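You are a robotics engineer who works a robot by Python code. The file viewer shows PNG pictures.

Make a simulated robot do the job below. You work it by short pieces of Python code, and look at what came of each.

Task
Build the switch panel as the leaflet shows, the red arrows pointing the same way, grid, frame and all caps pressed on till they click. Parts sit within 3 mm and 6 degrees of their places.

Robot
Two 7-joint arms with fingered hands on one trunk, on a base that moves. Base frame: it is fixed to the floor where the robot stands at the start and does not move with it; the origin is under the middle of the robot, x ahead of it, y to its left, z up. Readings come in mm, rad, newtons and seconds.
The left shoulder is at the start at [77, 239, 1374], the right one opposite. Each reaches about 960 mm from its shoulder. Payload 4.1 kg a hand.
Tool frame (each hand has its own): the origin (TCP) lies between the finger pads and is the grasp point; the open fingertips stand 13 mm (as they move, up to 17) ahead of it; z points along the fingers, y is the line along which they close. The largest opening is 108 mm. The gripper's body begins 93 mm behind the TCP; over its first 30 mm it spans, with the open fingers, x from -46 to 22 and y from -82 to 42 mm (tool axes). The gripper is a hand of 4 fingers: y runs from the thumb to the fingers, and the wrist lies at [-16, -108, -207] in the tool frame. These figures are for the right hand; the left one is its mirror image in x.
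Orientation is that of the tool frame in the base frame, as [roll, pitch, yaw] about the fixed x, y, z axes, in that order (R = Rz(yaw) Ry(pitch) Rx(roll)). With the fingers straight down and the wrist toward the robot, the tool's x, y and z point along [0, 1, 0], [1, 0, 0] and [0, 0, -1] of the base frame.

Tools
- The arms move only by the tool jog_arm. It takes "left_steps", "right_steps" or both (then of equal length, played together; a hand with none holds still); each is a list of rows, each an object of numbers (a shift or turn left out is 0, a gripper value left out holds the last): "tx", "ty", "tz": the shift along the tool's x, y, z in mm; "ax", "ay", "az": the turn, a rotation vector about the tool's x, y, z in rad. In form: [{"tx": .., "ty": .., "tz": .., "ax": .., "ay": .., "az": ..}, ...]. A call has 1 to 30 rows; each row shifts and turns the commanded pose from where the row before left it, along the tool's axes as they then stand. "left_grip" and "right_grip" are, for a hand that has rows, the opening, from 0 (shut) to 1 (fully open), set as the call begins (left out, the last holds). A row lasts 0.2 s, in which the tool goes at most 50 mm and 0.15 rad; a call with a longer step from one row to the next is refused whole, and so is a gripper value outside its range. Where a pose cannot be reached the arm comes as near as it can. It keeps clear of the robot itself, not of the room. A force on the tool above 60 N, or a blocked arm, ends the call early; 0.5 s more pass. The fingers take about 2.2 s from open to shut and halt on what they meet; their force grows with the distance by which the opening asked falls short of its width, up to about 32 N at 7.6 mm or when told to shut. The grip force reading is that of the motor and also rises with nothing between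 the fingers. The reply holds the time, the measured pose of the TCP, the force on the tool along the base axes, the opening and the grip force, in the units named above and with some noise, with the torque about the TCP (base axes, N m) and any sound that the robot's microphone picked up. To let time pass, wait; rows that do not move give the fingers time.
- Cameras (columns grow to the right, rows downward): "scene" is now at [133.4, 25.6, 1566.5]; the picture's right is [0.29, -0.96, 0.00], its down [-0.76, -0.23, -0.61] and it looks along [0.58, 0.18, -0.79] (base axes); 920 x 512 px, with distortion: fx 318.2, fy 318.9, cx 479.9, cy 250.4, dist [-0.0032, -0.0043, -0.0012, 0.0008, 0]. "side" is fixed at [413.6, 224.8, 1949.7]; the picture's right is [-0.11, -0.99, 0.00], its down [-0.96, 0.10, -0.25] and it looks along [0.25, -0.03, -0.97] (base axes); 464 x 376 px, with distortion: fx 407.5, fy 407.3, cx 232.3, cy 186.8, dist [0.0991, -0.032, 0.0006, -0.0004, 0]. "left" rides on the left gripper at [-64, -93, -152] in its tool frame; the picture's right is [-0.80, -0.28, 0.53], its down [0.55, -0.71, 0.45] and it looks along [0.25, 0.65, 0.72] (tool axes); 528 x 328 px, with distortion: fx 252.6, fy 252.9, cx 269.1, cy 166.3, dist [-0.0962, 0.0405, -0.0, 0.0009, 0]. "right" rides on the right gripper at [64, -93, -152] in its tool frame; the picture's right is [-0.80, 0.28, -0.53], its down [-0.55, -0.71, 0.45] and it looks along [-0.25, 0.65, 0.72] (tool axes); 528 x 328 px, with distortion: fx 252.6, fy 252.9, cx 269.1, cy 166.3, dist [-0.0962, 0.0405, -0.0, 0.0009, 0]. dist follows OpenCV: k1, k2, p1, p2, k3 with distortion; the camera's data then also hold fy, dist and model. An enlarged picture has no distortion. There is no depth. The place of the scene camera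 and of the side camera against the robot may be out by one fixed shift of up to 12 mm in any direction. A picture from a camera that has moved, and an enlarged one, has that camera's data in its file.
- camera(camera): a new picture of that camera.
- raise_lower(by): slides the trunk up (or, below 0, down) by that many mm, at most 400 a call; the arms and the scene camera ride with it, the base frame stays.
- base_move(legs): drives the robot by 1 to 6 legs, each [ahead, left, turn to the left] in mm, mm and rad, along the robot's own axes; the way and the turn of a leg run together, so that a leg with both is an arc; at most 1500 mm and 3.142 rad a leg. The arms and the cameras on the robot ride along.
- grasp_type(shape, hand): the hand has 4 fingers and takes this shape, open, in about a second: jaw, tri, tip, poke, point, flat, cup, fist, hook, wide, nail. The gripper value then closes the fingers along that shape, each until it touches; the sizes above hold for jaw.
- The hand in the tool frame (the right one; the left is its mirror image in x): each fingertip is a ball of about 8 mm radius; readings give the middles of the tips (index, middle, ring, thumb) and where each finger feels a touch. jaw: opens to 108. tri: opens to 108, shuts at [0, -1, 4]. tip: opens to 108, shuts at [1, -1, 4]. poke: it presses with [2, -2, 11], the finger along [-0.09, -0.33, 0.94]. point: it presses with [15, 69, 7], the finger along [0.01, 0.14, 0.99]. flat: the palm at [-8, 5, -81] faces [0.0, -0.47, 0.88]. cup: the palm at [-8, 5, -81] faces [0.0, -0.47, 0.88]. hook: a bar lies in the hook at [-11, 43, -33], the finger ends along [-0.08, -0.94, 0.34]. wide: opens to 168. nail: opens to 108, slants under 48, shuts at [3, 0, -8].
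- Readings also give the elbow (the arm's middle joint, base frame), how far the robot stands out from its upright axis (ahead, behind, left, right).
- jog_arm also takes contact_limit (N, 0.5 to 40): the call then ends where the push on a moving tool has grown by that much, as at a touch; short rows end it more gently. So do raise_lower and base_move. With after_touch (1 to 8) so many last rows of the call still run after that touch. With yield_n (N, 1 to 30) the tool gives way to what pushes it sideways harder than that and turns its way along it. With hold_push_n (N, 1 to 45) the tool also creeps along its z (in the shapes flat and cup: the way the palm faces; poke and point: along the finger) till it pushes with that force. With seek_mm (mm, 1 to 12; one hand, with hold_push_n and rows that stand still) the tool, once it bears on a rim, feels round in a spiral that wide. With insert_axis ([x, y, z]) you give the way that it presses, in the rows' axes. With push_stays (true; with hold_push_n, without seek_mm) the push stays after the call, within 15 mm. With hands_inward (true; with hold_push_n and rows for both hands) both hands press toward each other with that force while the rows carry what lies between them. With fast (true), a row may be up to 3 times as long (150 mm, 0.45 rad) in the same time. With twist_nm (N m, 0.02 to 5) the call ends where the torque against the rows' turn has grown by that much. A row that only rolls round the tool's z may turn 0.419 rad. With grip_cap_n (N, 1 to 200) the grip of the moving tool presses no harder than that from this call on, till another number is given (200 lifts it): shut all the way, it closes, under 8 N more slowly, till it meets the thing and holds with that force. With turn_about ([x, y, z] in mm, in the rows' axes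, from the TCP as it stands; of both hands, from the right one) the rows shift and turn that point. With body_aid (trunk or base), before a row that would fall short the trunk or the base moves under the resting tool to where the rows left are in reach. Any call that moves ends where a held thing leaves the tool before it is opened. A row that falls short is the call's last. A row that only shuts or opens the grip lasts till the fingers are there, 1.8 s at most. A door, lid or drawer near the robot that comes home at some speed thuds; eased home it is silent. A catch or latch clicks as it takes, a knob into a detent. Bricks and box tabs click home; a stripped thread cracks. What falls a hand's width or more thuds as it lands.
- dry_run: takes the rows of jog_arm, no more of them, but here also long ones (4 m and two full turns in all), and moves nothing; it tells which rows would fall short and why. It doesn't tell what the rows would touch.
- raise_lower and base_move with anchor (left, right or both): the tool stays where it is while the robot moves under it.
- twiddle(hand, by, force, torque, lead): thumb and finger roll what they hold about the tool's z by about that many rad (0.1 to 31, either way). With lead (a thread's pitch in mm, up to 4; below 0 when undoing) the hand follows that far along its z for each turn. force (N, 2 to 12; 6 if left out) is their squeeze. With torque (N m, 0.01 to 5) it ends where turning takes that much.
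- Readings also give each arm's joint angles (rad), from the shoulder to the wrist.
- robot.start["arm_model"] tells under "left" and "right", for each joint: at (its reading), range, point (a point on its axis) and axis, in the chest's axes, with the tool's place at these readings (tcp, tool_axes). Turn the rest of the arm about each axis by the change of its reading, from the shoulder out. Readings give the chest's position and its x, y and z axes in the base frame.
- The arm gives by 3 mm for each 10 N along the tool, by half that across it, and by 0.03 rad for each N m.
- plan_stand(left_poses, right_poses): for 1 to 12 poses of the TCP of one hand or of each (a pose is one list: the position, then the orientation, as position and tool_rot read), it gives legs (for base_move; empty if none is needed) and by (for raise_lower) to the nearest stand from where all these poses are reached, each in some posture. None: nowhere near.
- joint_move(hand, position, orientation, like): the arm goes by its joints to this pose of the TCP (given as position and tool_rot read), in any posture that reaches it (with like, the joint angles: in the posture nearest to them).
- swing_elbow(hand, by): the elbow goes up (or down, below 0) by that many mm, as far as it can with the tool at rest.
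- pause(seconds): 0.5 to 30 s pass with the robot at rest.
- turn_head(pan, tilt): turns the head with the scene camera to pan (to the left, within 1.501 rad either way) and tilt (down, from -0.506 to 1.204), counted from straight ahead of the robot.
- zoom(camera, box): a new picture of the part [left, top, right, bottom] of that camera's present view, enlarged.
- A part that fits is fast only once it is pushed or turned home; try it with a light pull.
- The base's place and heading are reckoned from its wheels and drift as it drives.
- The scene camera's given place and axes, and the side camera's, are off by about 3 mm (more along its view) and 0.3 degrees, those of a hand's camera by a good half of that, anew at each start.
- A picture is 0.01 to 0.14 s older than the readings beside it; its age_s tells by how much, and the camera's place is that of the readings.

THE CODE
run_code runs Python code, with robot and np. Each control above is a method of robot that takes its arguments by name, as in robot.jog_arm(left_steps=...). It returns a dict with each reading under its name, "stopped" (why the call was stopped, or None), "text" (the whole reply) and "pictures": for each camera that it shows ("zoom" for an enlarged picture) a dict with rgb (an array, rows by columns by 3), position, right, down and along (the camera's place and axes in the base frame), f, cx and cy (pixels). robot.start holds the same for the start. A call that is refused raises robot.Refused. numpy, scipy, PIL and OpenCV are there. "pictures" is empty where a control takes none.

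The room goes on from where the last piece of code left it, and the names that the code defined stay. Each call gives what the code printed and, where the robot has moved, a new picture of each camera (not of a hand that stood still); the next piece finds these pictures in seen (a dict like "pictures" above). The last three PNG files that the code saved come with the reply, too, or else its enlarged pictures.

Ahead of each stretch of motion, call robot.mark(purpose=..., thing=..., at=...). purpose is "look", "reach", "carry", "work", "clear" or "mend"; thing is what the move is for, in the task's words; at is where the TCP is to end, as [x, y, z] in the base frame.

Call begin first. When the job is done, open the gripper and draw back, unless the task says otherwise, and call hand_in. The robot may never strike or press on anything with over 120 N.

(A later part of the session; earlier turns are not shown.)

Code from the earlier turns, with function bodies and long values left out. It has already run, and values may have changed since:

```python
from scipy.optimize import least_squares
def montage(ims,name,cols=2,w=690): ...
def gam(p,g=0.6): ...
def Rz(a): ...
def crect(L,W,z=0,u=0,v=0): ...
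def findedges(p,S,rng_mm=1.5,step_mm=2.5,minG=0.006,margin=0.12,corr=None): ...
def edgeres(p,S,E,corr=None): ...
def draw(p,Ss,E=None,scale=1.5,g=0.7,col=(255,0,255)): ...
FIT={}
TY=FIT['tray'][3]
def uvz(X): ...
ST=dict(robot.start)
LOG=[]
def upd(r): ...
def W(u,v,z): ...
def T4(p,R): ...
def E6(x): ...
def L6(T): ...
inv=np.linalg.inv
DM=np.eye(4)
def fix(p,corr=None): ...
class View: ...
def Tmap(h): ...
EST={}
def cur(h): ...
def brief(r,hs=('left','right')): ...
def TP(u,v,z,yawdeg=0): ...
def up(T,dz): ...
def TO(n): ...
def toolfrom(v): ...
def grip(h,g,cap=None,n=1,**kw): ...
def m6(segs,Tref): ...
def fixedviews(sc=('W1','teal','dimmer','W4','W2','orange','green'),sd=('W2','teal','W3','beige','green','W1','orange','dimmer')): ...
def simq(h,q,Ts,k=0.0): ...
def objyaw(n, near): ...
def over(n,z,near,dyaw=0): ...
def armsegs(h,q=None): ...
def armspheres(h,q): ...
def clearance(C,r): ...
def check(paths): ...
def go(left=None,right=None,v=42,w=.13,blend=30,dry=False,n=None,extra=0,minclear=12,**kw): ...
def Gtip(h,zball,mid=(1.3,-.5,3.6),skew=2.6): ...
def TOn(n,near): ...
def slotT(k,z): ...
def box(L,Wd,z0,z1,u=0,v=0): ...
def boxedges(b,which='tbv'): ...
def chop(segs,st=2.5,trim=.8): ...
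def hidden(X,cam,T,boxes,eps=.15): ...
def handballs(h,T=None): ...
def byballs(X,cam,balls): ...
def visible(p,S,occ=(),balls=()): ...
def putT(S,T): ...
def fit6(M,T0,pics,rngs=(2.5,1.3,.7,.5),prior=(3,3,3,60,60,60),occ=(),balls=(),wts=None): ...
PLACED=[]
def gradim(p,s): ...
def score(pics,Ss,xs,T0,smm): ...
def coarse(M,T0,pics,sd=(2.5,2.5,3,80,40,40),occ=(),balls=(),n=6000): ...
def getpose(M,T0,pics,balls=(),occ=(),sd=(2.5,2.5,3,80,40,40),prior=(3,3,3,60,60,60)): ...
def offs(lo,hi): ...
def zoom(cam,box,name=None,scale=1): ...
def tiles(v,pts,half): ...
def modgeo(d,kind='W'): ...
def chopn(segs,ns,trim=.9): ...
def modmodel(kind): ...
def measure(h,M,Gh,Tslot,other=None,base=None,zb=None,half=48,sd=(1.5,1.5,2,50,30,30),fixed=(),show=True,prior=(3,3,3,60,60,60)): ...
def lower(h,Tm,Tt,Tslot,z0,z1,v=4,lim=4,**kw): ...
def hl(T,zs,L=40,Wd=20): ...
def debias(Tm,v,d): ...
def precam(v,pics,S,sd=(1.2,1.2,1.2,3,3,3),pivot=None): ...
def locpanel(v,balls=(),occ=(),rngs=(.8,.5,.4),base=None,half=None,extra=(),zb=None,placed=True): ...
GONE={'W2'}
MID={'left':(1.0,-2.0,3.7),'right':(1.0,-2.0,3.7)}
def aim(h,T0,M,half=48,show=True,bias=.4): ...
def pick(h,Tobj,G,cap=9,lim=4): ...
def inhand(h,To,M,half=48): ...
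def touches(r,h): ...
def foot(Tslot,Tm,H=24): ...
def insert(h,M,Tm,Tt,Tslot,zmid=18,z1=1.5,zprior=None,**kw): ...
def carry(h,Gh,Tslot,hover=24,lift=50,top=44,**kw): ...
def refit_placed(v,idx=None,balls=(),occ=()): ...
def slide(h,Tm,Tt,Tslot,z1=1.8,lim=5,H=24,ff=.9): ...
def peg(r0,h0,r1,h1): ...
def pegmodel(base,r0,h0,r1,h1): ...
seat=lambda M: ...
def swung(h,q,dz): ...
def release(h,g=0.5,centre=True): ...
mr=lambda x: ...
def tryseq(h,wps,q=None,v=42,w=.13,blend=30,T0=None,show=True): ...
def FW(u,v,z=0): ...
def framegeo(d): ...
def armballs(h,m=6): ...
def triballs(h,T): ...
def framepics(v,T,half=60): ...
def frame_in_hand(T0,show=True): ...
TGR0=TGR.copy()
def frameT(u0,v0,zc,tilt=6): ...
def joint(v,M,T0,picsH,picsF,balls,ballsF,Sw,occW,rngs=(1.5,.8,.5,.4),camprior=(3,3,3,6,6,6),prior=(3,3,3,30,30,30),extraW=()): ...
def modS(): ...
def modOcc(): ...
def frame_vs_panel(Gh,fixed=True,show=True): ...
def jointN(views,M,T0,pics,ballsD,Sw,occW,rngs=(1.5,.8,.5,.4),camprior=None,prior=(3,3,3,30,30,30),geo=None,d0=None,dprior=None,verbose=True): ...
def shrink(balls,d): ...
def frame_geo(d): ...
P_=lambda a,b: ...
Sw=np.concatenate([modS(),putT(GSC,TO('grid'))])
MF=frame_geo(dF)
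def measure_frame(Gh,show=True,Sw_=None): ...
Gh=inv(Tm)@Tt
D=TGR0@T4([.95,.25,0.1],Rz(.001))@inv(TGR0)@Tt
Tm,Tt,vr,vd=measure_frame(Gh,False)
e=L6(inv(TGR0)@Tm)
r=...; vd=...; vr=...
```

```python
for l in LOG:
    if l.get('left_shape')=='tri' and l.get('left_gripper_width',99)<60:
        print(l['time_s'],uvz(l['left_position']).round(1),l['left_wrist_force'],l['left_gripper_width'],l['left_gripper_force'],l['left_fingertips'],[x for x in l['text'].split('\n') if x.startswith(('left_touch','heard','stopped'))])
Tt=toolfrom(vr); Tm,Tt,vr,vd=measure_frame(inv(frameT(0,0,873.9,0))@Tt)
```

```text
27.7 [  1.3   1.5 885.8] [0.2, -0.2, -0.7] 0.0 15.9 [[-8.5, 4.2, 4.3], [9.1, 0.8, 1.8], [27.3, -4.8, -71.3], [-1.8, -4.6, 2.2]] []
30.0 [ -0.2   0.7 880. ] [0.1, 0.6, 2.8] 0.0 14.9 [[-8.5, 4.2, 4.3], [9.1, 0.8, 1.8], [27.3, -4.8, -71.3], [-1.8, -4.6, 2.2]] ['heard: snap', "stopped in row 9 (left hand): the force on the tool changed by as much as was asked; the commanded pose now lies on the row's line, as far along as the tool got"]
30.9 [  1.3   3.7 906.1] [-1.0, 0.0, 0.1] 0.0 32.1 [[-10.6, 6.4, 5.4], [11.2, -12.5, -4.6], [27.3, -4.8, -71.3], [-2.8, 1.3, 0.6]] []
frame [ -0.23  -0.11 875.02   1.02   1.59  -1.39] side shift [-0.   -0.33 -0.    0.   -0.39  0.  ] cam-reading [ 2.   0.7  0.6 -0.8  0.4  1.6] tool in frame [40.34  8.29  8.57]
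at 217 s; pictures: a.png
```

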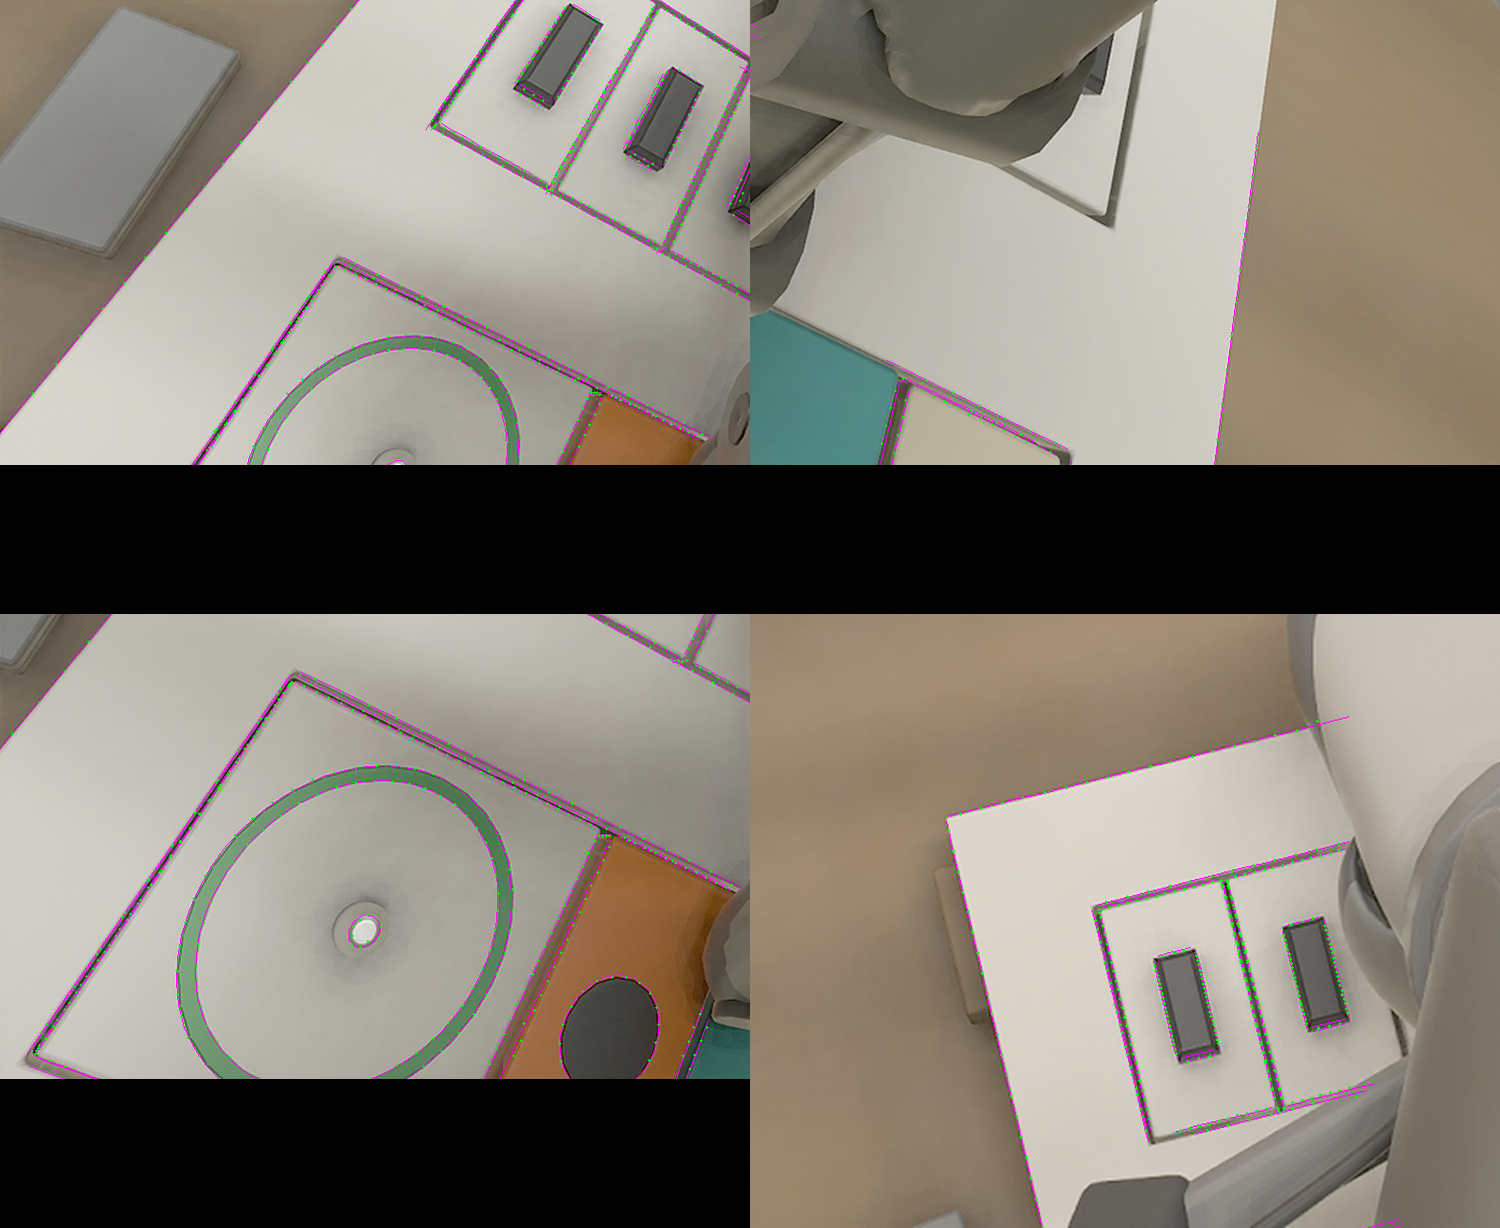

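```python
EST['right']=Tt
robot.mark(purpose='work',thing='frame',at=list((DM@TP(0,0,886,0))[:3,3]))
r=go(right=[TP(38,5,903,0)],v=14,w=.06)
r=go(right=[TP(14,2,903,0),TP(-0.5,0,897,0)],n=9,blend=8,right_grip=0,grip_cap_n=15)
print(touches(r,'right'))
```

```text
right reading - plan (tool axes) [-2.2 -2.4  0.6  2.1  4.9  3.6]
right uvz [ 35.6   2.8 902.4] yaw -0.2 tilt [-0.    0.01] F [ 0.1 -0.5 -0.1] Tq [-0.02, 0.0, 0.02] w 106.0 gf 0.1 elbow [-252. -292. 1041.] 
   tips [[9.3, 60.3, 4.1], [-9.1, 61.0, 5.6], [-27.5, -8.0, -59.8], [-6.6, -61.2, 2.3]] q [0.461, 0.239, -1.023, 1.77, -0.077, -1.506, 1.176]
t 218.1 stopped None ["right joints allow a turn about the tool's z of: [0.873, -4.538]"] chest z 1371.9
right reading - plan (tool axes) [ 0.5  0.7 -2.6 -1.1 -3.1 -4.4]
right uvz [  0.2   0.5 899.6] yaw 0.3 tilt [ 0. -0.] F [ 0.1 -0.3  0.2] Tq [0.03, 0.01, -0.03] w 72.7 gf 0.1 elbow [-282. -295. 1030.] 
   tips [[8.4, 59.1, 3.6], [-10.2, 32.7, 4.6], [-27.5, -8.0, -59.8], [-4.1, -39.9, 3.3]] q [0.398, 0.25, -1.061, 1.845, -0.136, -1.545, 1.18]
t 220.3 stopped None ["right joints allow a turn about the tool's z of: [0.873, -4.712]"] chest z 1371.9
None
at 221 s; pictures: scene, right, side
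```

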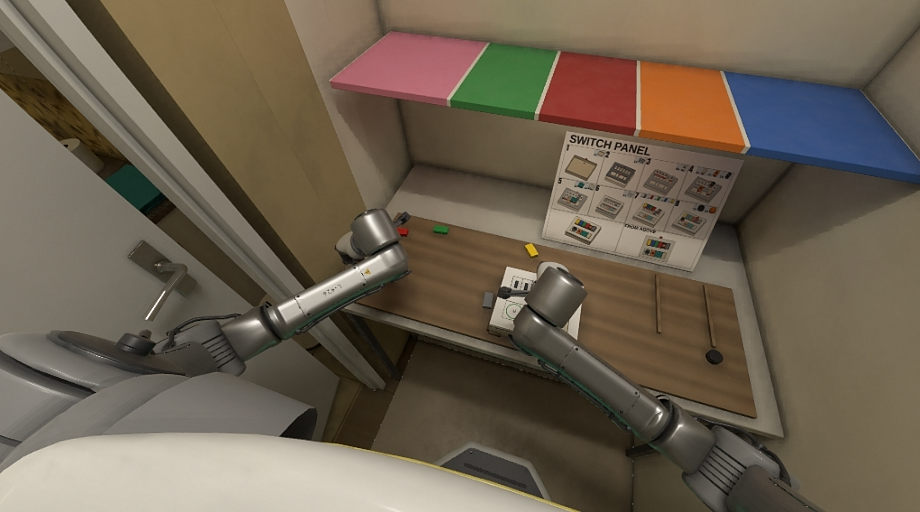

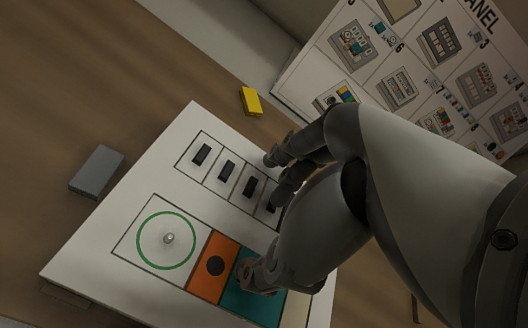

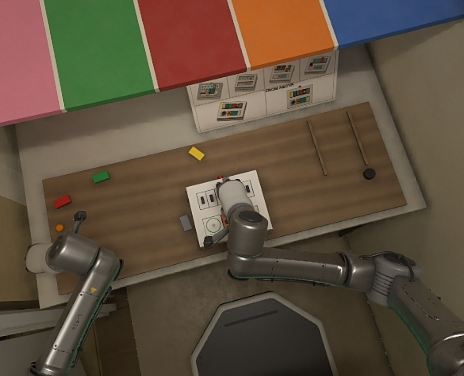

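```python
r=grip('right',0,15); print(touches(r,'right'))
```

```text
right uvz [  0.3   0.7 899.7] yaw 0.3 tilt [ 0. -0.] F [-0.2  0.2 -0.3] Tq [0.0, 0.01, 0.03] w 33.9 gf 0.2 elbow [-282. -295. 1030.] 
   tips [[8.4, 59.1, 3.6], [-10.4, 4.8, 3.5], [-27.5, -8.0, -59.8], [0.6, -14.5, 2.7]] q [0.398, 0.25, -1.061, 1.845, -0.136, -1.545, 1.18]
t 223.3 stopped None ['left_mean force: [-0.09, 0.2, -0.31]', 'right_mean force: [-0.33, 0.23, -0.05]', "right joints allow a turn about the tool's z of: [0.873, -4.712]"] chest z 1371.9
None
at 224 s; pictures: scene, right, side
```

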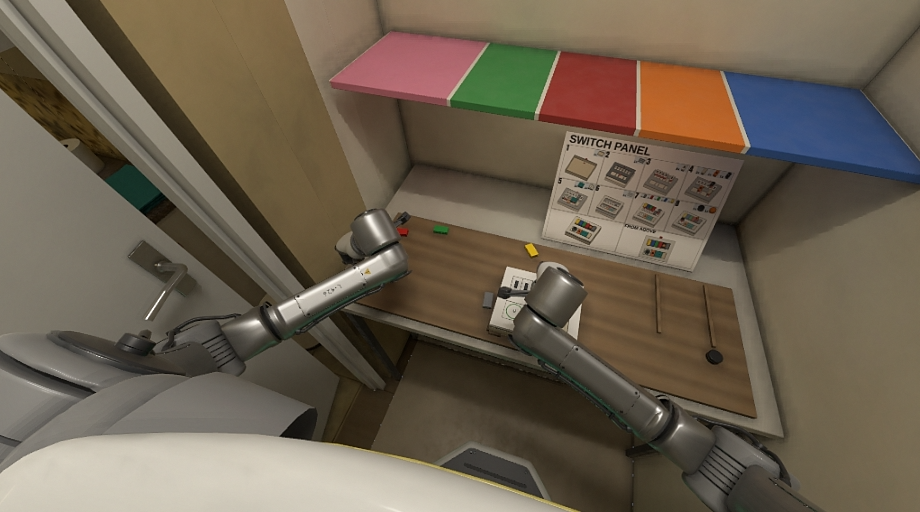

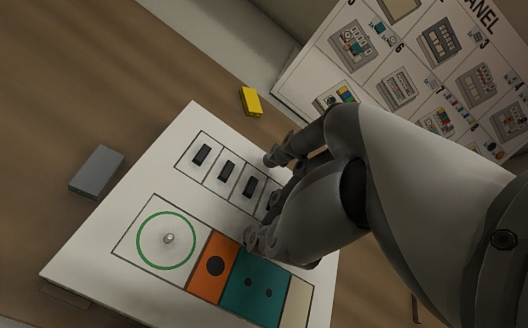

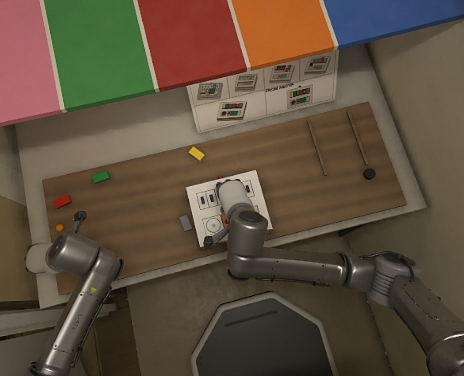

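```python
r=upd(robot.pause(seconds=0.5)); brief(r,['right']); print(touches(r,'right'))
vr=View('right'); vd=View('side')
montage([gam(vr.box([200,90,400,290]),.6),gam(vd.z(W(30,0,900),100),.7)],'a.png',2,750)
```

```text
right uvz [  0.3   0.7 899.7] yaw 0.3 tilt [ 0. -0.] F [ 0.9 -0.7 -0.4] Tq [0.02, -0.02, 0.01] w 11.2 gf 0.1 elbow [-282. -295. 1030.] 
   tips [[8.5, 40.8, 5.1], [-9.6, 3.8, 5.4], [-27.5, -8.0, -59.8], [1.1, -5.8, 4.0]] q [0.398, 0.25, -1.061, 1.845, -0.136, -1.545, 1.18]
t 226.1 stopped None ['left_mean force: [0.18, 0.29, 0.13]', 'right_mean force: [-0.06, -0.26, -0.25]'] chest z 1371.9
None
at 227 s; pictures: scene, right, side, a.png
```

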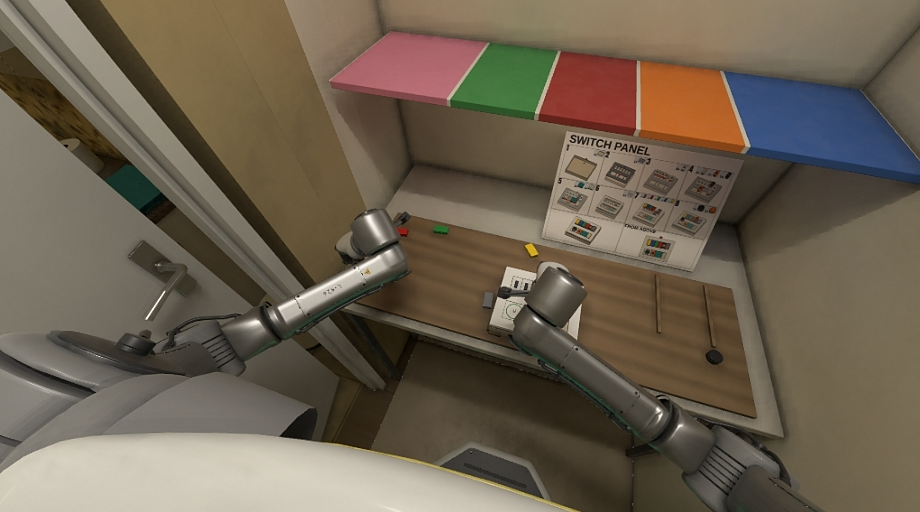

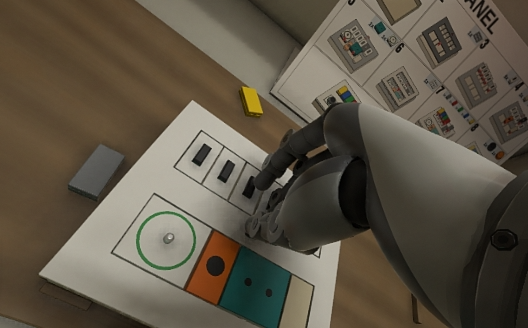

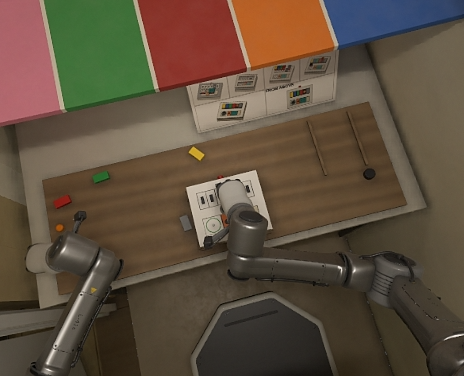

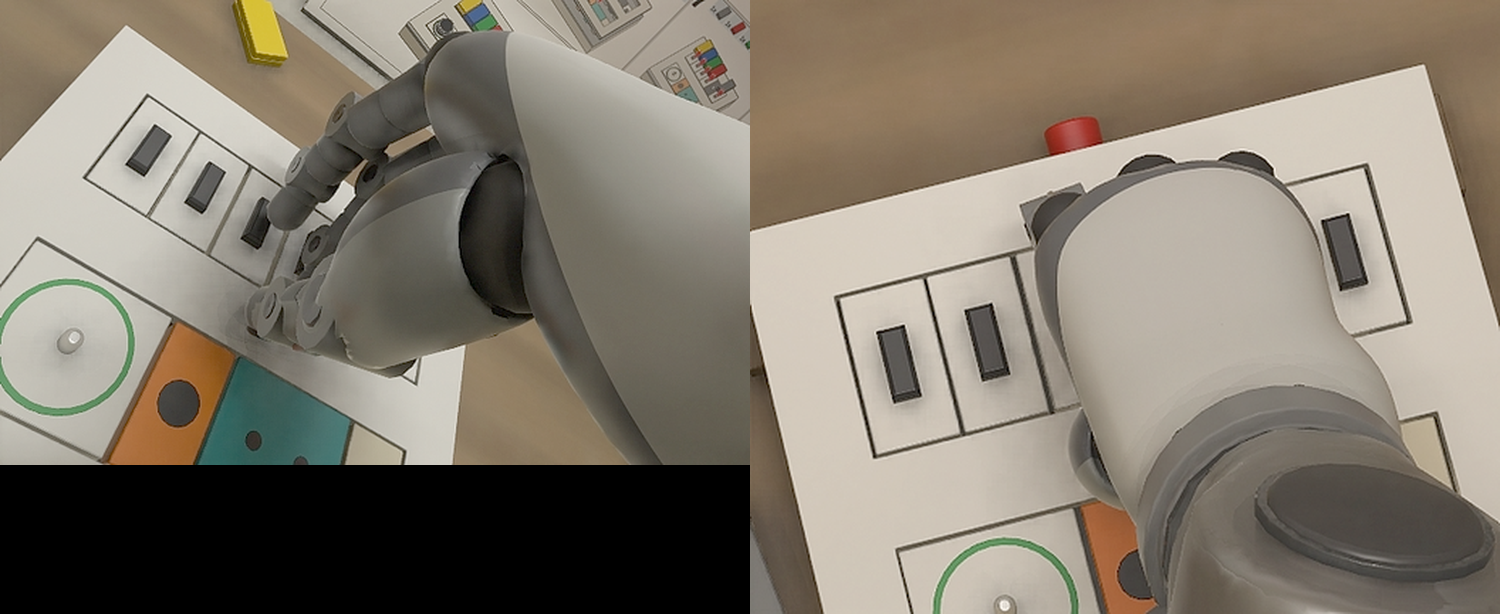

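```python
for k in range(4):
    r=upd(robot.pause(seconds=0.8)); tp=np.array(ST['right_fingertips']); print(tp.round(0).tolist(),ST['right_gripper_force'])
    if tp[0,1]<10: break
assert tp[0,1]<10
z0=Tmap('right')[2,3]
r=upd(robot.jog_arm(right_steps=[{'tz':4}]+[{'tz':2.5}]*2+[{'tz':2}]*8,contact_limit=28)); EST.pop('right',None); brief(r,['right'])
```

```text
[[9.0, 17.0, 5.0], [-10.0, 4.0, 5.0], [-28.0, -8.0, -60.0], [1.0, -6.0, 4.0]] 0.1
[[9.0, 7.0, 4.0], [-8.0, 4.0, 4.0], [-28.0, -8.0, -60.0], [2.0, -4.0, 3.0]] 14.8
right uvz [  1.4   2.3 888.4] yaw 0.1 tilt [0.01 0.01] F [ 0.3 -0.   3.5] Tq [0.06, -0.05, 0.01] w 0.0 gf 15.0 elbow [-284. -299. 1034.] 
   tips [[10.1, 6.9, 3.8], [-9.3, -2.4, 0.3], [-26.8, -4.0, -70.7], [2.4, -0.1, 2.2]] q [0.387, 0.255, -1.07, 1.819, -0.154, -1.501, 1.201]
t 231.4 stopped stopped in row 11 (right hand): the force on the tool changed by as much as was asked; the commanded pose now lies on the row's line, as far along as the tool got ["right joints allow a turn about the tool's z of: [0.873, -4.712]", 'heard: snap', "stopped in row 11 (right hand): the force on the tool changed by as much as was asked; the commanded pose now lies on the row's line, as far along as the tool got"] chest z 1372.4
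at 231 s; pictures: scene, right, side
```

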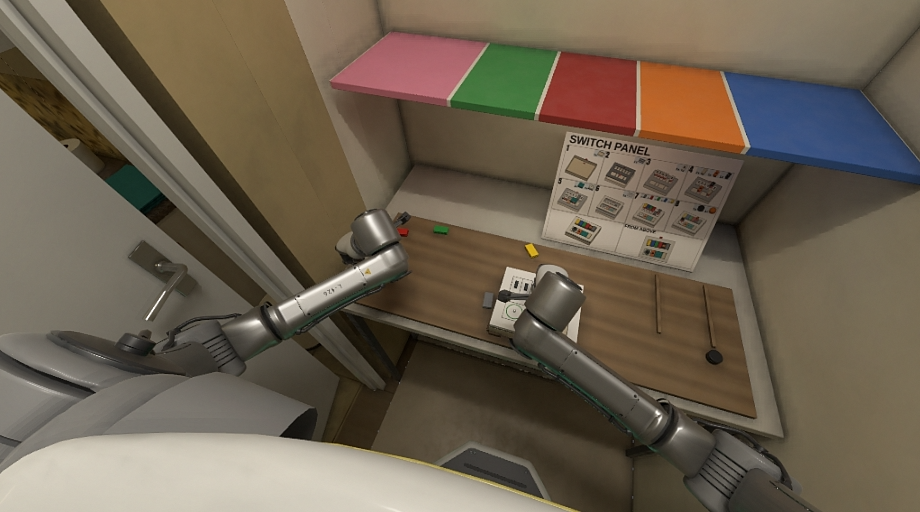

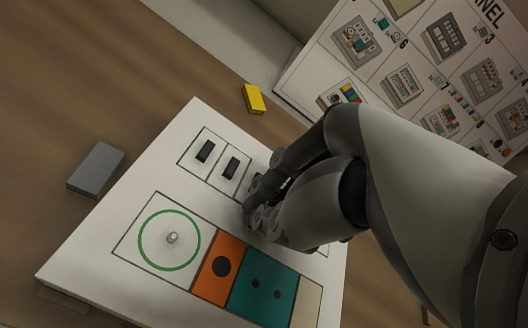

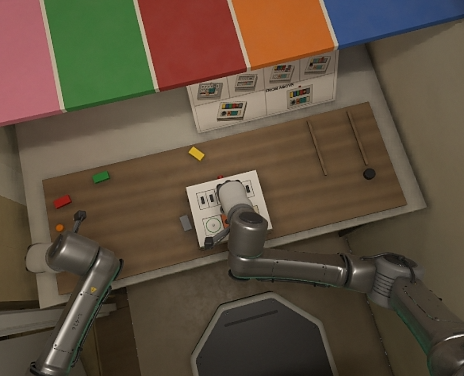

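```python
vr=View('right'); vl=View('left'); vd=View('side'); vs=View('scene')
TF=frameT(-.2,-.1,874.4,0); Tt=toolfrom(vr); P_=lambda a,b:(TF@[a,b,0,1])[:3]
hb=triballs('right',Tt); pics=[vr.z(P_(a,b),55) for a,b in((55,65),(-5,65),(-60,65),(-60,0),(-55,-60))]+[vd.z(P_(a,b),70) for a,b in((55,70),(-55,70),(55,-70))]
Sall=np.concatenate([Sw,putT(MF['S'],TF)]); Sv=Sall[visible(vr.full,Sall,[(TF,MF['B'])]+modOcc(),hb)]
precam(vr,pics[:5],Sv,sd=(1.5,1.5,1.5,3,3,3))
TFr,ims,x=jointN([vr,vd],MF,TF,pics,{'right':hb,'side':armballs('right',-5)},Sw,modOcc(),rngs=(1,.6,.4),camprior={'side':(.01,)*6})
print('frame',L6(inv(TGR0)@TFr).round(2))
def rockgeo(d):
    L,Wd,h1,H=d
    s=crect(L,Wd,-.3)+crect(L,Wd,-h1)+crect(L,Wd,-H+.2)+[((x,y,-H),(x,y,0)) for x in(-L/2,L/2) for y in(-Wd/2,Wd/2)]
    return np.array(s,float),[box(L,Wd,-H,-.3)]
dR=np.array([42,22,4,9.]); sR,_=rockgeo(dR); nR=[max(2,int(np.linalg.norm(b-a)/1.8)) for a,b in sR]
def rock_geo(d): s,B=rockgeo(d); return dict(S=chopn(s,nR,1.0),B=B)
none=np.zeros((0,2,3))
for n,v in (('grey',vr),('yellow',vr),('red',vl),('blue',vl)):
    T0=TO(n); pics=[v.z(T0[:3,3]-[0,0,4],36)]+([vd.z(T0[:3,3],50),vs.z(T0[:3,3],50)] if n in('grey','yellow','red') else [])
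    bd={'right':triballs('right',toolfrom(vr)),'left':handballs('left',toolfrom(vl)),'side':[],'scene':[]}
    T1=coarse(rock_geo(dR),T0,pics[:1],sd=(2,2,1,2,2,15),balls=bd[v.cam])
    T,ims,x=jointN([],rock_geo(dR),T1,pics[:1],bd,np.array([[[0,0,0],[1,0,0.]]]),[],rngs=(1.2,.7,.4),prior=(3,3,.2,.5,.5,30),geo=rock_geo,d0=dR,dprior=(2,2,2,2))
    print(n,uvz(T[:3,3]),L6(inv(T0)@T).round(1),dR+x[6:]); globals()['im_'+n]=ims[0]
montage([im_grey,im_yellow,im_red,im_blue],'a.png',2,750)
```

```text
[('ri', 83, 0.05, 241, 0.1), ('ri', 86, 0.05, 413, 0.12), ('ri', 86, 0.07, 304, 0.07), ('ri', 54, 0.12, 421, 0.11), ('ri', 40, 0.11, 239, 0.13), ('si', 99, 0.08, 404, 0.08), ('si', 80, 0.15, 204, 0.08), ('si', 77, 0.07, 93, 0.23)]
frame [  0.05   0.01 874.01  -1.04  -1.38  -2.08]
[('ri', 149, 0.03, 0, None)]
grey [ -5.32 122.79 840.7 ] [-0.   0.1  0.  -0.5  0.3 -1.6] [41.94 21.73  5.97 10.45]
[('ri', 145, 0.03, 0, None)]
yellow [181.57  48.18 840.84] [-0.2 -0.2  0.   0.4 -0.1 -4.3] [42.19 22.47  4.61 10.57]
[('le', 155, 0.04, 0, None)]
red [138.34 434.44 840.49] [-0.5  0.2  0.6  0.8 -0.1  2.3] [41.76 21.81  4.88 11.37]
[('le', 125, 0.02, 0, None)]
blue [-16.25 444.4  841.59] [ 0.3 -0.6  0.4 -0.1  0.  -1.8] [42.1  22.42  3.76 10.19]
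at 231 s; pictures: a.png
```

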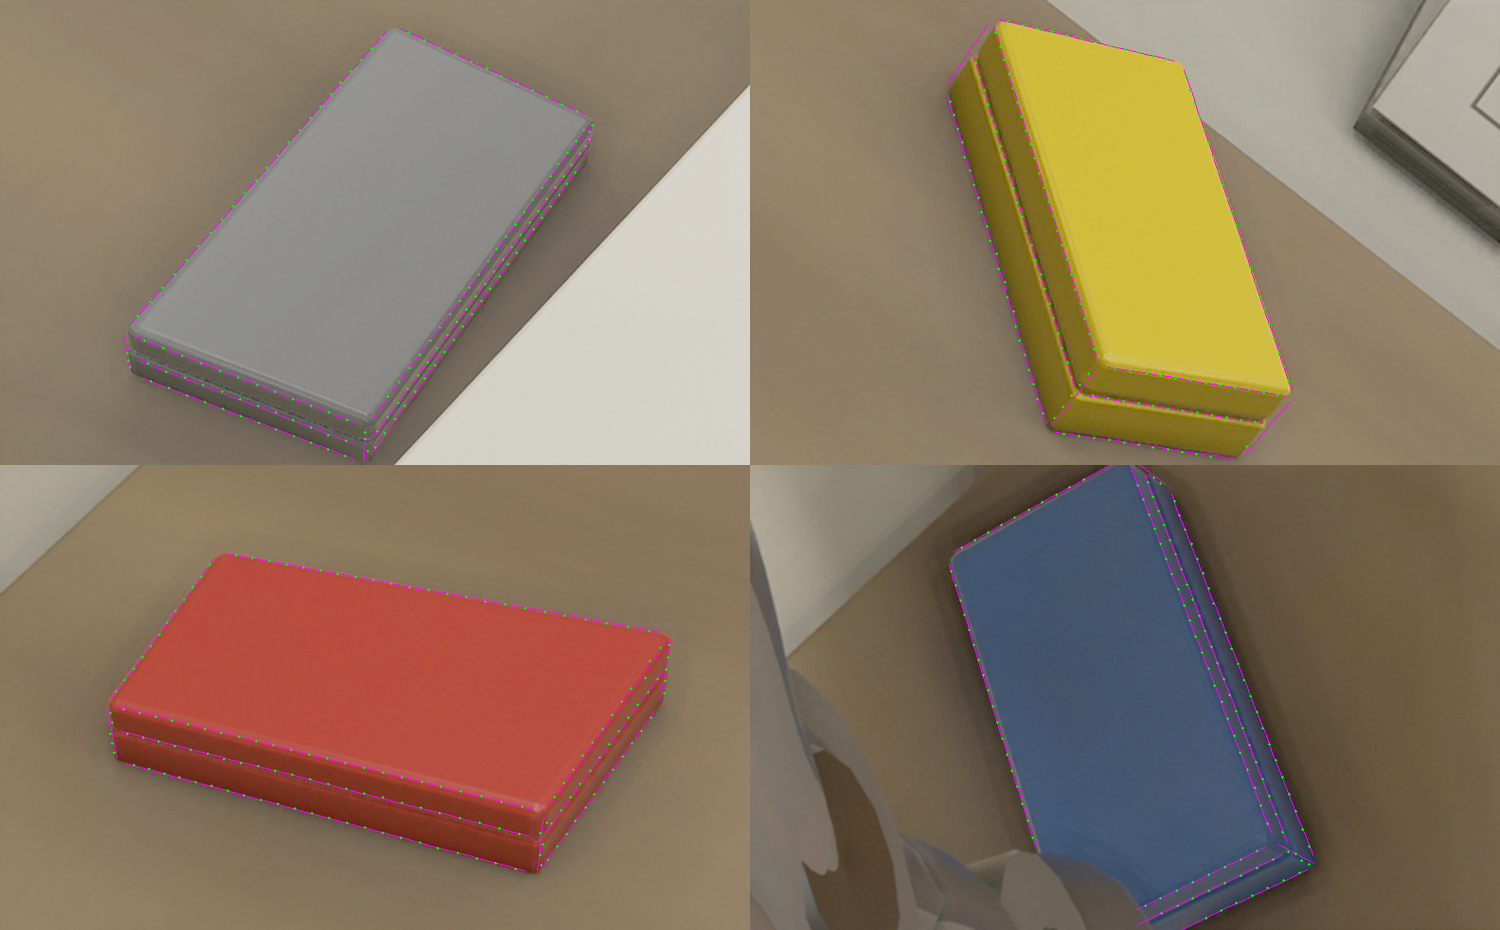

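```python
from scipy.spatial import ConvexHull
def rbox_pts(L,Wd,H,rt,rb,n=5):
    P=[]
    for r_,zc,sg in ((rt,-rt,1),(rb,-H+rb,-1)):
        for sx in(-1,1):
            for sy in(-1,1):
                for el in np.linspace(0,np.pi/2,n):
                    for az in np.linspace(0,np.pi/2,n):
                        P.append([sx*(L/2-r_+r_*np.cos(el)*np.cos(az)),sy*(Wd/2-r_+r_*np.cos(el)*np.sin(az)),zc+sg*r_*np.sin(el)])
    return np.array(P)
def rev_pts(prof,n=36):
    a=np.arange(n)*2*np.pi/n; k=1/np.cos(np.pi/n)**.67
    return np.array([[r_*k*np.cos(t),r_*k*np.sin(t),z] for r_,z in prof for t in a])
def silh_idx(P,cam,st=1.6,minlen=.9):
    """outline of the convex point set from cam (local coords): rows (i,j,t0,t1)"""
    c=P.mean(0); w=c-cam; w/=np.linalg.norm(w); a=np.cross(w,[1,0.3,0]); a/=np.linalg.norm(a); b=np.cross(w,a); D=P-cam
    uv=np.stack([D@a,D@b],1)/(D@w)[:,None]; h=ConvexHull(uv).vertices; out=[]
    for i,j in zip(h,np.roll(h,-1)):
        L=np.linalg.norm(uv[i]-uv[j])*np.linalg.norm(c-cam)
        if L<minlen: continue
        n=max(1,int(round(L/st))); out+=[(i,j,k/n,(k+1)/n) for k in range(n)]
    return np.array(out)
def silh_S(P,I):
    i=I[:,0].astype(int); j=I[:,1].astype(int); A=P[i]; D=P[j]-A
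    return np.stack([A+D*I[:,2:3],A+D*I[:,3:4]],1)
def camloc(p,T): return (inv(T)@np.append(fix(p)['position'],1))[:3]
def rockP(d): return rbox_pts(*d)
# joint fit of the dimensions
ZB=None
names=['grey','yellow','red','blue','green']; obs=[]
for n in names:
    X=FIT[n][:3]-[0,0,4]
    for v in {'grey':(vr,vd,vs),'yellow':(vr,vd,vs),'red':(vl,vd,vs),'blue':(vl,),'green':(vd,vs)}[n]: obs.append((n,v.z(X,38 if v.cam in('left','right') else 60)))
bd={'right':triballs('right',toolfrom(vr)),'left':handballs('left',toolfrom(vl)),'side':armballs('left',0),'scene':armballs('left',0)}
d0=np.array([42,22,10.7,1,.6]); x=np.zeros(5+1+3*len(names)+2*len(obs))
def un(x):
    d=d0+x[:5]; Ts={}
    for k,n in enumerate(names): T=TO(n); T[2,3]=840.8+x[5]; Ts[n]=T@E6([x[6+3*k],x[7+3*k],0,0,0,x[8+3*k]])
    o=x[6+3*len(names):].reshape(-1,2)
    return d,[T4([a,b,0],np.eye(3))@Ts[n] for (n,p),(a,b) in zip(obs,o)],Ts
for rg in (2,1.2,.7,.5):
    d,To,_=un(x); P=rockP(d); Is=[]
    for (n,p),T in zip(obs,To):
        I=silh_idx(P,camloc(p,T)); Is.append(I[visible(p,putT(silh_S(P,I),T),[(TFr,[box(166,196,-44,0)])],bd[p['cam']])])
    Es=[findedges(p,putT(silh_S(P,I),T),rg,9) if len(I) else np.zeros((0,4)) for (n,p),T,I in zip(obs,To,Is)]
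    def f(x,parts=False):
        d,To,_=un(x); P=rockP(d); r_=[edgeres(p,putT(silh_S(P,I),T),E) if len(E) else np.zeros(0) for (n,p),T,I,E in zip(obs,To,Is,Es)]
        return r_ if parts else np.concatenate(r_+[x[:5]/[2,2,2,.5,.5]*.1,[x[5]*.05],x[6+3*len(names):]*.25])
    x=least_squares(f,x,loss='cauchy',f_scale=max(.1,rg/5),x_scale='jac').x
d,To,Ts=un(x); print(d.round(2),840.8+x[5]); print([(n,p['cam'],len(r_),round(float(np.median(np.abs(r_))),2) if len(r_) else None,o.round(1).tolist()) for (n,p),r_,o in zip(obs,f(x,True),x[6+3*len(names):].reshape(-1,2))])
P=rockP(d); montage([draw(p,putT(silh_S(P,I),T),E,scale=1.5,g=.55) for k,((n,p),T,I,E) in enumerate(zip(obs,To,Is,Es)) if k in(0,3,4,6,9,11)],'a.png',3,520)
dRock=d; TsRock=Ts
```

```text
[41.98 21.77 13.68  0.42 -0.31] 838.5124117497139
[('grey', 'right', 65, 0.05, [-0.0, 0.8]), ('grey', 'side', 73, 0.05, [-0.8, -0.1]), ('grey', 'scene', 67, 0.04, [0.3, -0.1]), ('yellow', 'right', 57, 0.06, [1.3, 0.2]), ('yellow', 'side', 52, 0.03, [-1.2, -0.1]), ('yellow', 'scene', 53, 0.03, [0.0, -0.1]), ('red', 'left', 58, 0.03, [0.0, 1.1]), ('red', 'side', 78, 0.06, [-0.2, 0.1]), ('red', 'scene', 9, 0.1, [0.8, -0.3]), ('blue', 'left', 68, 0.08, [-0.0, 0.0]), ('green', 'side', 66, 0.04, [-0.2, -0.2]), ('green', 'scene', 54, 0.04, [0.8, 0.2])]
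at 231 s; pictures: a.png
```

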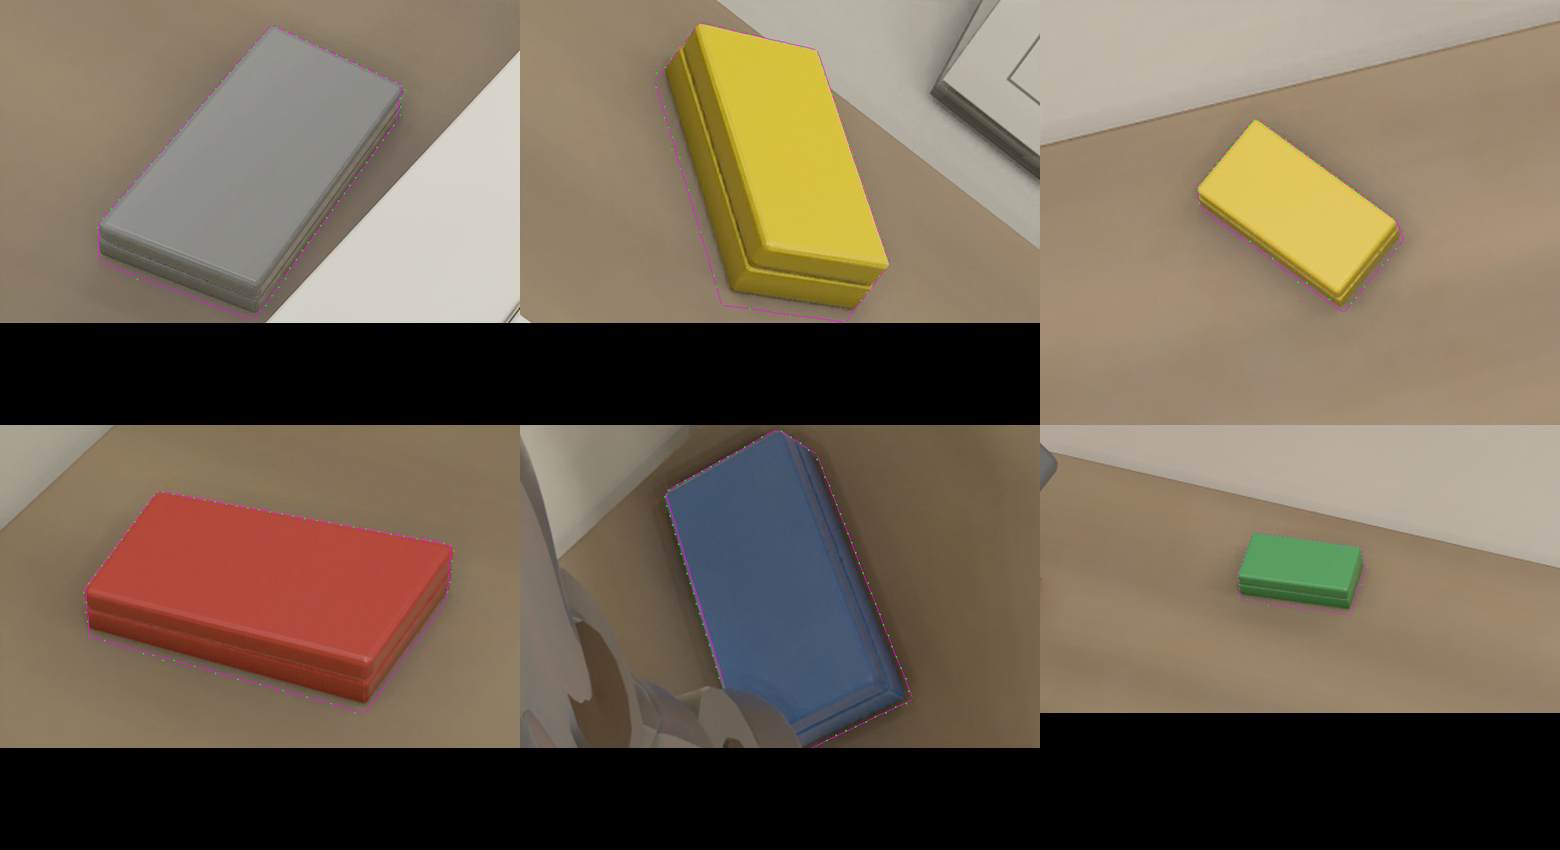

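```python
d0=np.array([42,22,10.7,1,.6]); x=np.zeros(5+1+3*len(names)+2*len(obs))
def un(x):
    d=d0+x[:5]*[1,1,1,0,0]; Ts={}
    for k,n in enumerate(names): T=TO(n); T[2,3]=840.8+x[5]; Ts[n]=T@E6([x[6+3*k],x[7+3*k],0,0,0,x[8+3*k]])
    o=x[6+3*len(names):].reshape(-1,2)
    return d,[T4([a,b,0],np.eye(3))@Ts[n] for (n,p),(a,b) in zip(obs,o)],Ts
for rg in (1.2,.9,.6,.5):
    d,To,_=un(x); P=rockP(d); Is=[]
    for (n,p),T in zip(obs,To):
        I=silh_idx(P,camloc(p,T)); Is.append(I[visible(p,putT(silh_S(P,I),T),[(TFr,[box(166,196,-44,0)])],bd[p['cam']])])
    Es=[findedges(p,putT(silh_S(P,I),T),rg,9,minG=.015) if len(I) else np.zeros((0,4)) for (n,p),T,I in zip(obs,To,Is)]
    def f(x,parts=False):
        d,To,_=un(x); P=rockP(d); r_=[edgeres(p,putT(silh_S(P,I),T),E) if len(E) else np.zeros(0) for (n,p),T,I,E in zip(obs,To,Is,Es)]
        return r_ if parts else np.concatenate(r_+[x[:5]*.1,[x[5]*.1],x[6:6+3*len(names)]*.01,x[6+3*len(names):]*.5])
    x=least_squares(f,x,loss='cauchy',f_scale=max(.1,rg/5)).x; print(x[:6].round(2))
d,To,Ts=un(x); print(d.round(2),840.8+x[5]); print([(n,p['cam'],len(r_),round(float(np.median(np.abs(r_))),2) if len(r_) else None,o.round(1).tolist()) for (n,p),r_,o in zip(obs,f(x,True),x[6+3*len(names):].reshape(-1,2))])
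P=rockP(d); montage([draw(p,putT(silh_S(P,I),T),E,scale=1.5,g=.55) for k,((n,p),T,I,E) in enumerate(zip(obs,To,Is,Es)) if k in(0,3,4,6,9,11)],'a.png',3,520)
dRock=d; TsRock=Ts
```

```text
[-0.18  0.    0.76 -0.    0.    0.5 ]
[-0.16  0.16  0.5  -0.   -0.    0.87]
[-0.17  0.18  0.44 -0.   -0.    1.  ]
[-0.18  0.2   0.39 -0.   -0.    1.11]
[41.82 22.2  11.09  1.    0.6 ] 841.9062185783376
[('grey', 'right', 70, 0.05, [-0.2, 0.3]), ('grey', 'side', 63, 0.06, [0.1, -0.0]), ('grey', 'scene', 73, 0.04, [0.0, -0.3]), ('yellow', 'right', 72, 0.03, [-0.9, 0.0]), ('yellow', 'side', 77, 0.01, [0.1, 0.1]), ('yellow', 'scene', 76, 0.02, [-0.0, -0.1]), ('red', 'left', 79, 0.02, [-0.4, 0.1]), ('red', 'side', 79, 0.0, [0.1, -0.0]), ('red', 'scene', 22, 0.05, [-0.0, -0.5]), ('blue', 'left', 65, 0.06, [-0.0, -0.0]), ('green', 'side', 78, 0.01, [0.1, 0.1]), ('green', 'scene', 77, 0.05, [-0.1, -0.3])]
at 231 s; pictures: a.png
```

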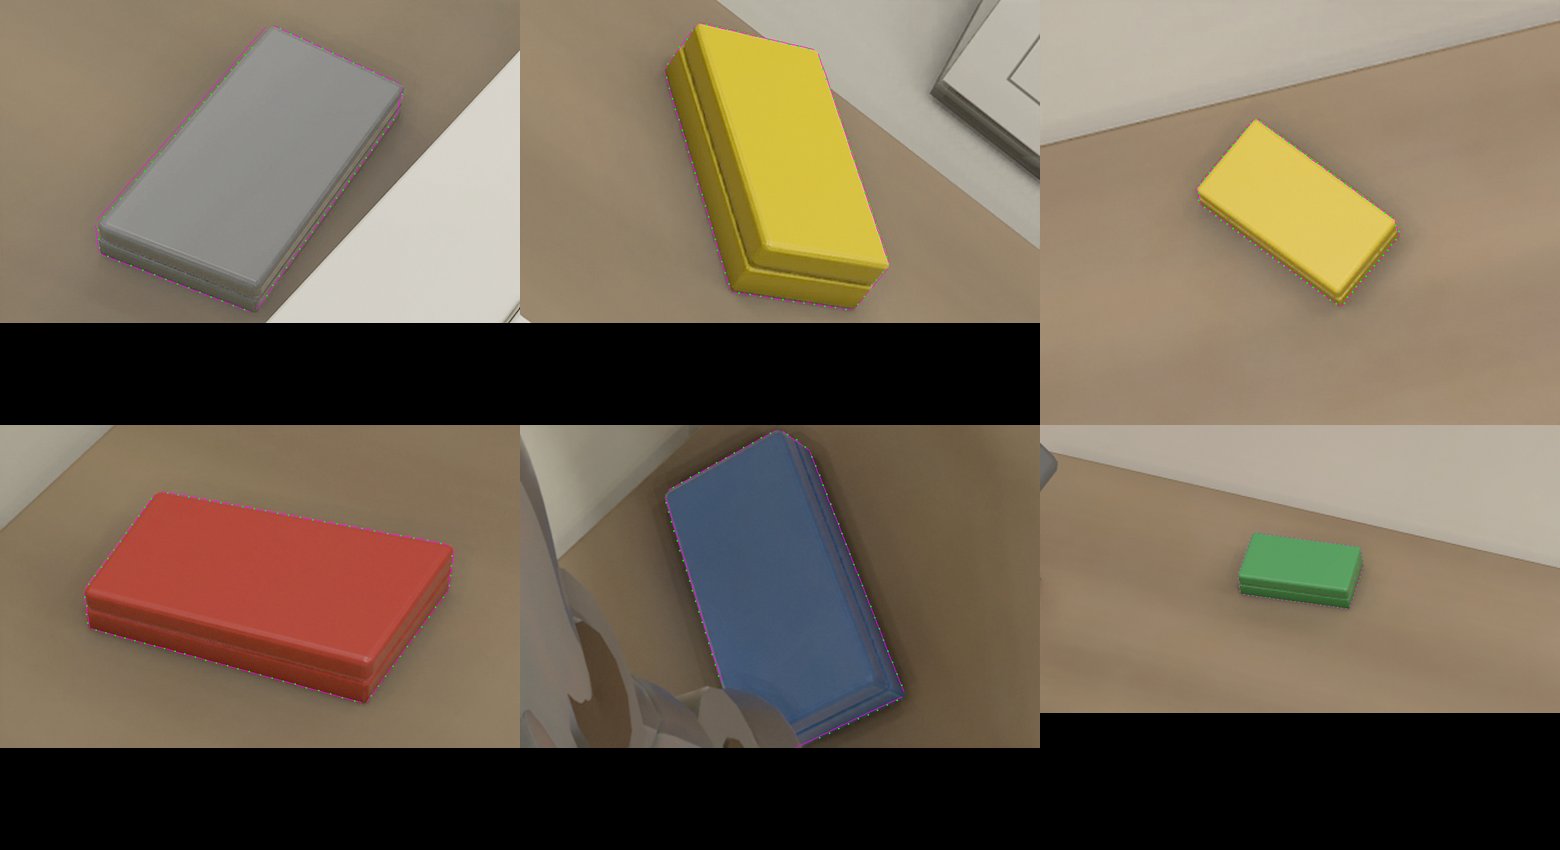

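```python
ZR=842.0; PR=rockP([41.9,22.1,11,1,.6]); BR=[box(42,22,-11,0)]
for n in names:
    T=TsRock[n]; FIT[n]=np.array(FIT[n],float); FIT[n][:3]=[T[0,3],T[1,3],ZR]; FIT[n][3]=np.arctan2(T[1,0],T[0,0]); print(n,uvz(FIT[n][:3]),np.degrees(FIT[n][3]-TY))
GONE.add('frame')
ZBALL=3.0
Gr=Gtip('right',ZBALL,MID['right']); Gl=Gtip('left',ZBALL,MID['left'])
Ty=TOn('yellow',38); Th=up(Ty@Gr,28); T0=cur('right')
robot.mark(purpose='reach',thing='yellow rocker',at=list((DM@Ty@Gr)[:3,3]))
r=go(right=[up(T0,22)],v=14)
r=upd(robot.grasp_type(shape='tip',hand='right')); brief(r,['right'])
r=go(right=[TP(150,40,912,34),Th],blend=24,v=26,w=.08,right_grip=.52,grip_cap_n=200,extra=1)
```

```text
grey [ -5.54 122.44 842.  ] 7.410234248720267
yellow [181.54  48.06 842.  ] -141.84936672034934
red [137.91 433.58 842.  ] -77.5561838921301
blue [-16.18 444.59 842.  ] -105.07953798367592
green [181.   321.26 842.  ] -83.42161702162205
right reading - plan (tool axes) [ -1.8  -0.9   1.2   7.  -13.   -1.1]
right uvz [  0.6   0.5 909.2] yaw 0.2 tilt [ 0.   -0.01] F [ 0.4  0.6 -0.6] Tq [-0.02, 0.01, 0.04] w 0.0 gf 14.8 elbow [-278. -298. 1032.] 
   tips [[10.8, 9.4, 4.6], [-10.0, -1.6, 1.3], [-26.8, -4.0, -70.7], [3.0, 0.4, 1.7]] q [0.403, 0.244, -1.054, 1.862, -0.138, -1.571, 1.173]
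t 232.9 stopped None ["right joints allow a turn about the tool's z of: [0.873, -4.712]"] chest z 1372.7
right uvz [  0.6   0.4 909.1] yaw 0.2 tilt [ 0.   -0.01] F [ 0.2  0.2 -0.2] Tq [0.0, -0.02, 0.0] w 100.1 gf 0.0 elbow [-278. -298. 1032.] 
   tips [[2.3, 58.4, 3.6], [-9.5, -5.7, -47.5], [-27.6, -6.5, -62.3], [-6.9, -57.2, 4.1]] q [0.403, 0.244, -1.054, 1.862, -0.138, -1.571, 1.173]
t 234.1 stopped None [] chest z 1372.7
11 rows; clear {'-err': 0, 'leaflet0': 50, 'leaflet1': 37, 'leaflet2': 42, 'leaflet3': 55, 'leaflet4': 71} {'right': ([0.83, 0.23, -1.08, 1.19, 0.53, -0.85, 0.53], [-142.0, -258.0, 1129.0])} 
right reading - plan (tool axes) [-0.5 -0.  -1.5  3.7 -2.6  4.1]
right uvz [183.1  49.2 878.2] yaw 35.3 tilt [-0. -0.] F [-0.4 -0.   0.2] Tq [-0.02, 0.02, 0.02] w 56.8 gf 0.0 elbow [-146. -258. 1126.] 
   tips [[-0.2, 34.4, 4.4], [-9.8, -4.0, -49.5], [-26.8, -7.8, -58.6], [-3.7, -36.9, 3.1]] q [0.812, 0.222, -1.047, 1.216, 0.508, -0.881, 0.515]
t 237.6 stopped None ["right joints allow a turn about the tool's z of: [1.396, -1.047]"] chest z 1373.2
at 238 s; pictures: scene, right, side
```

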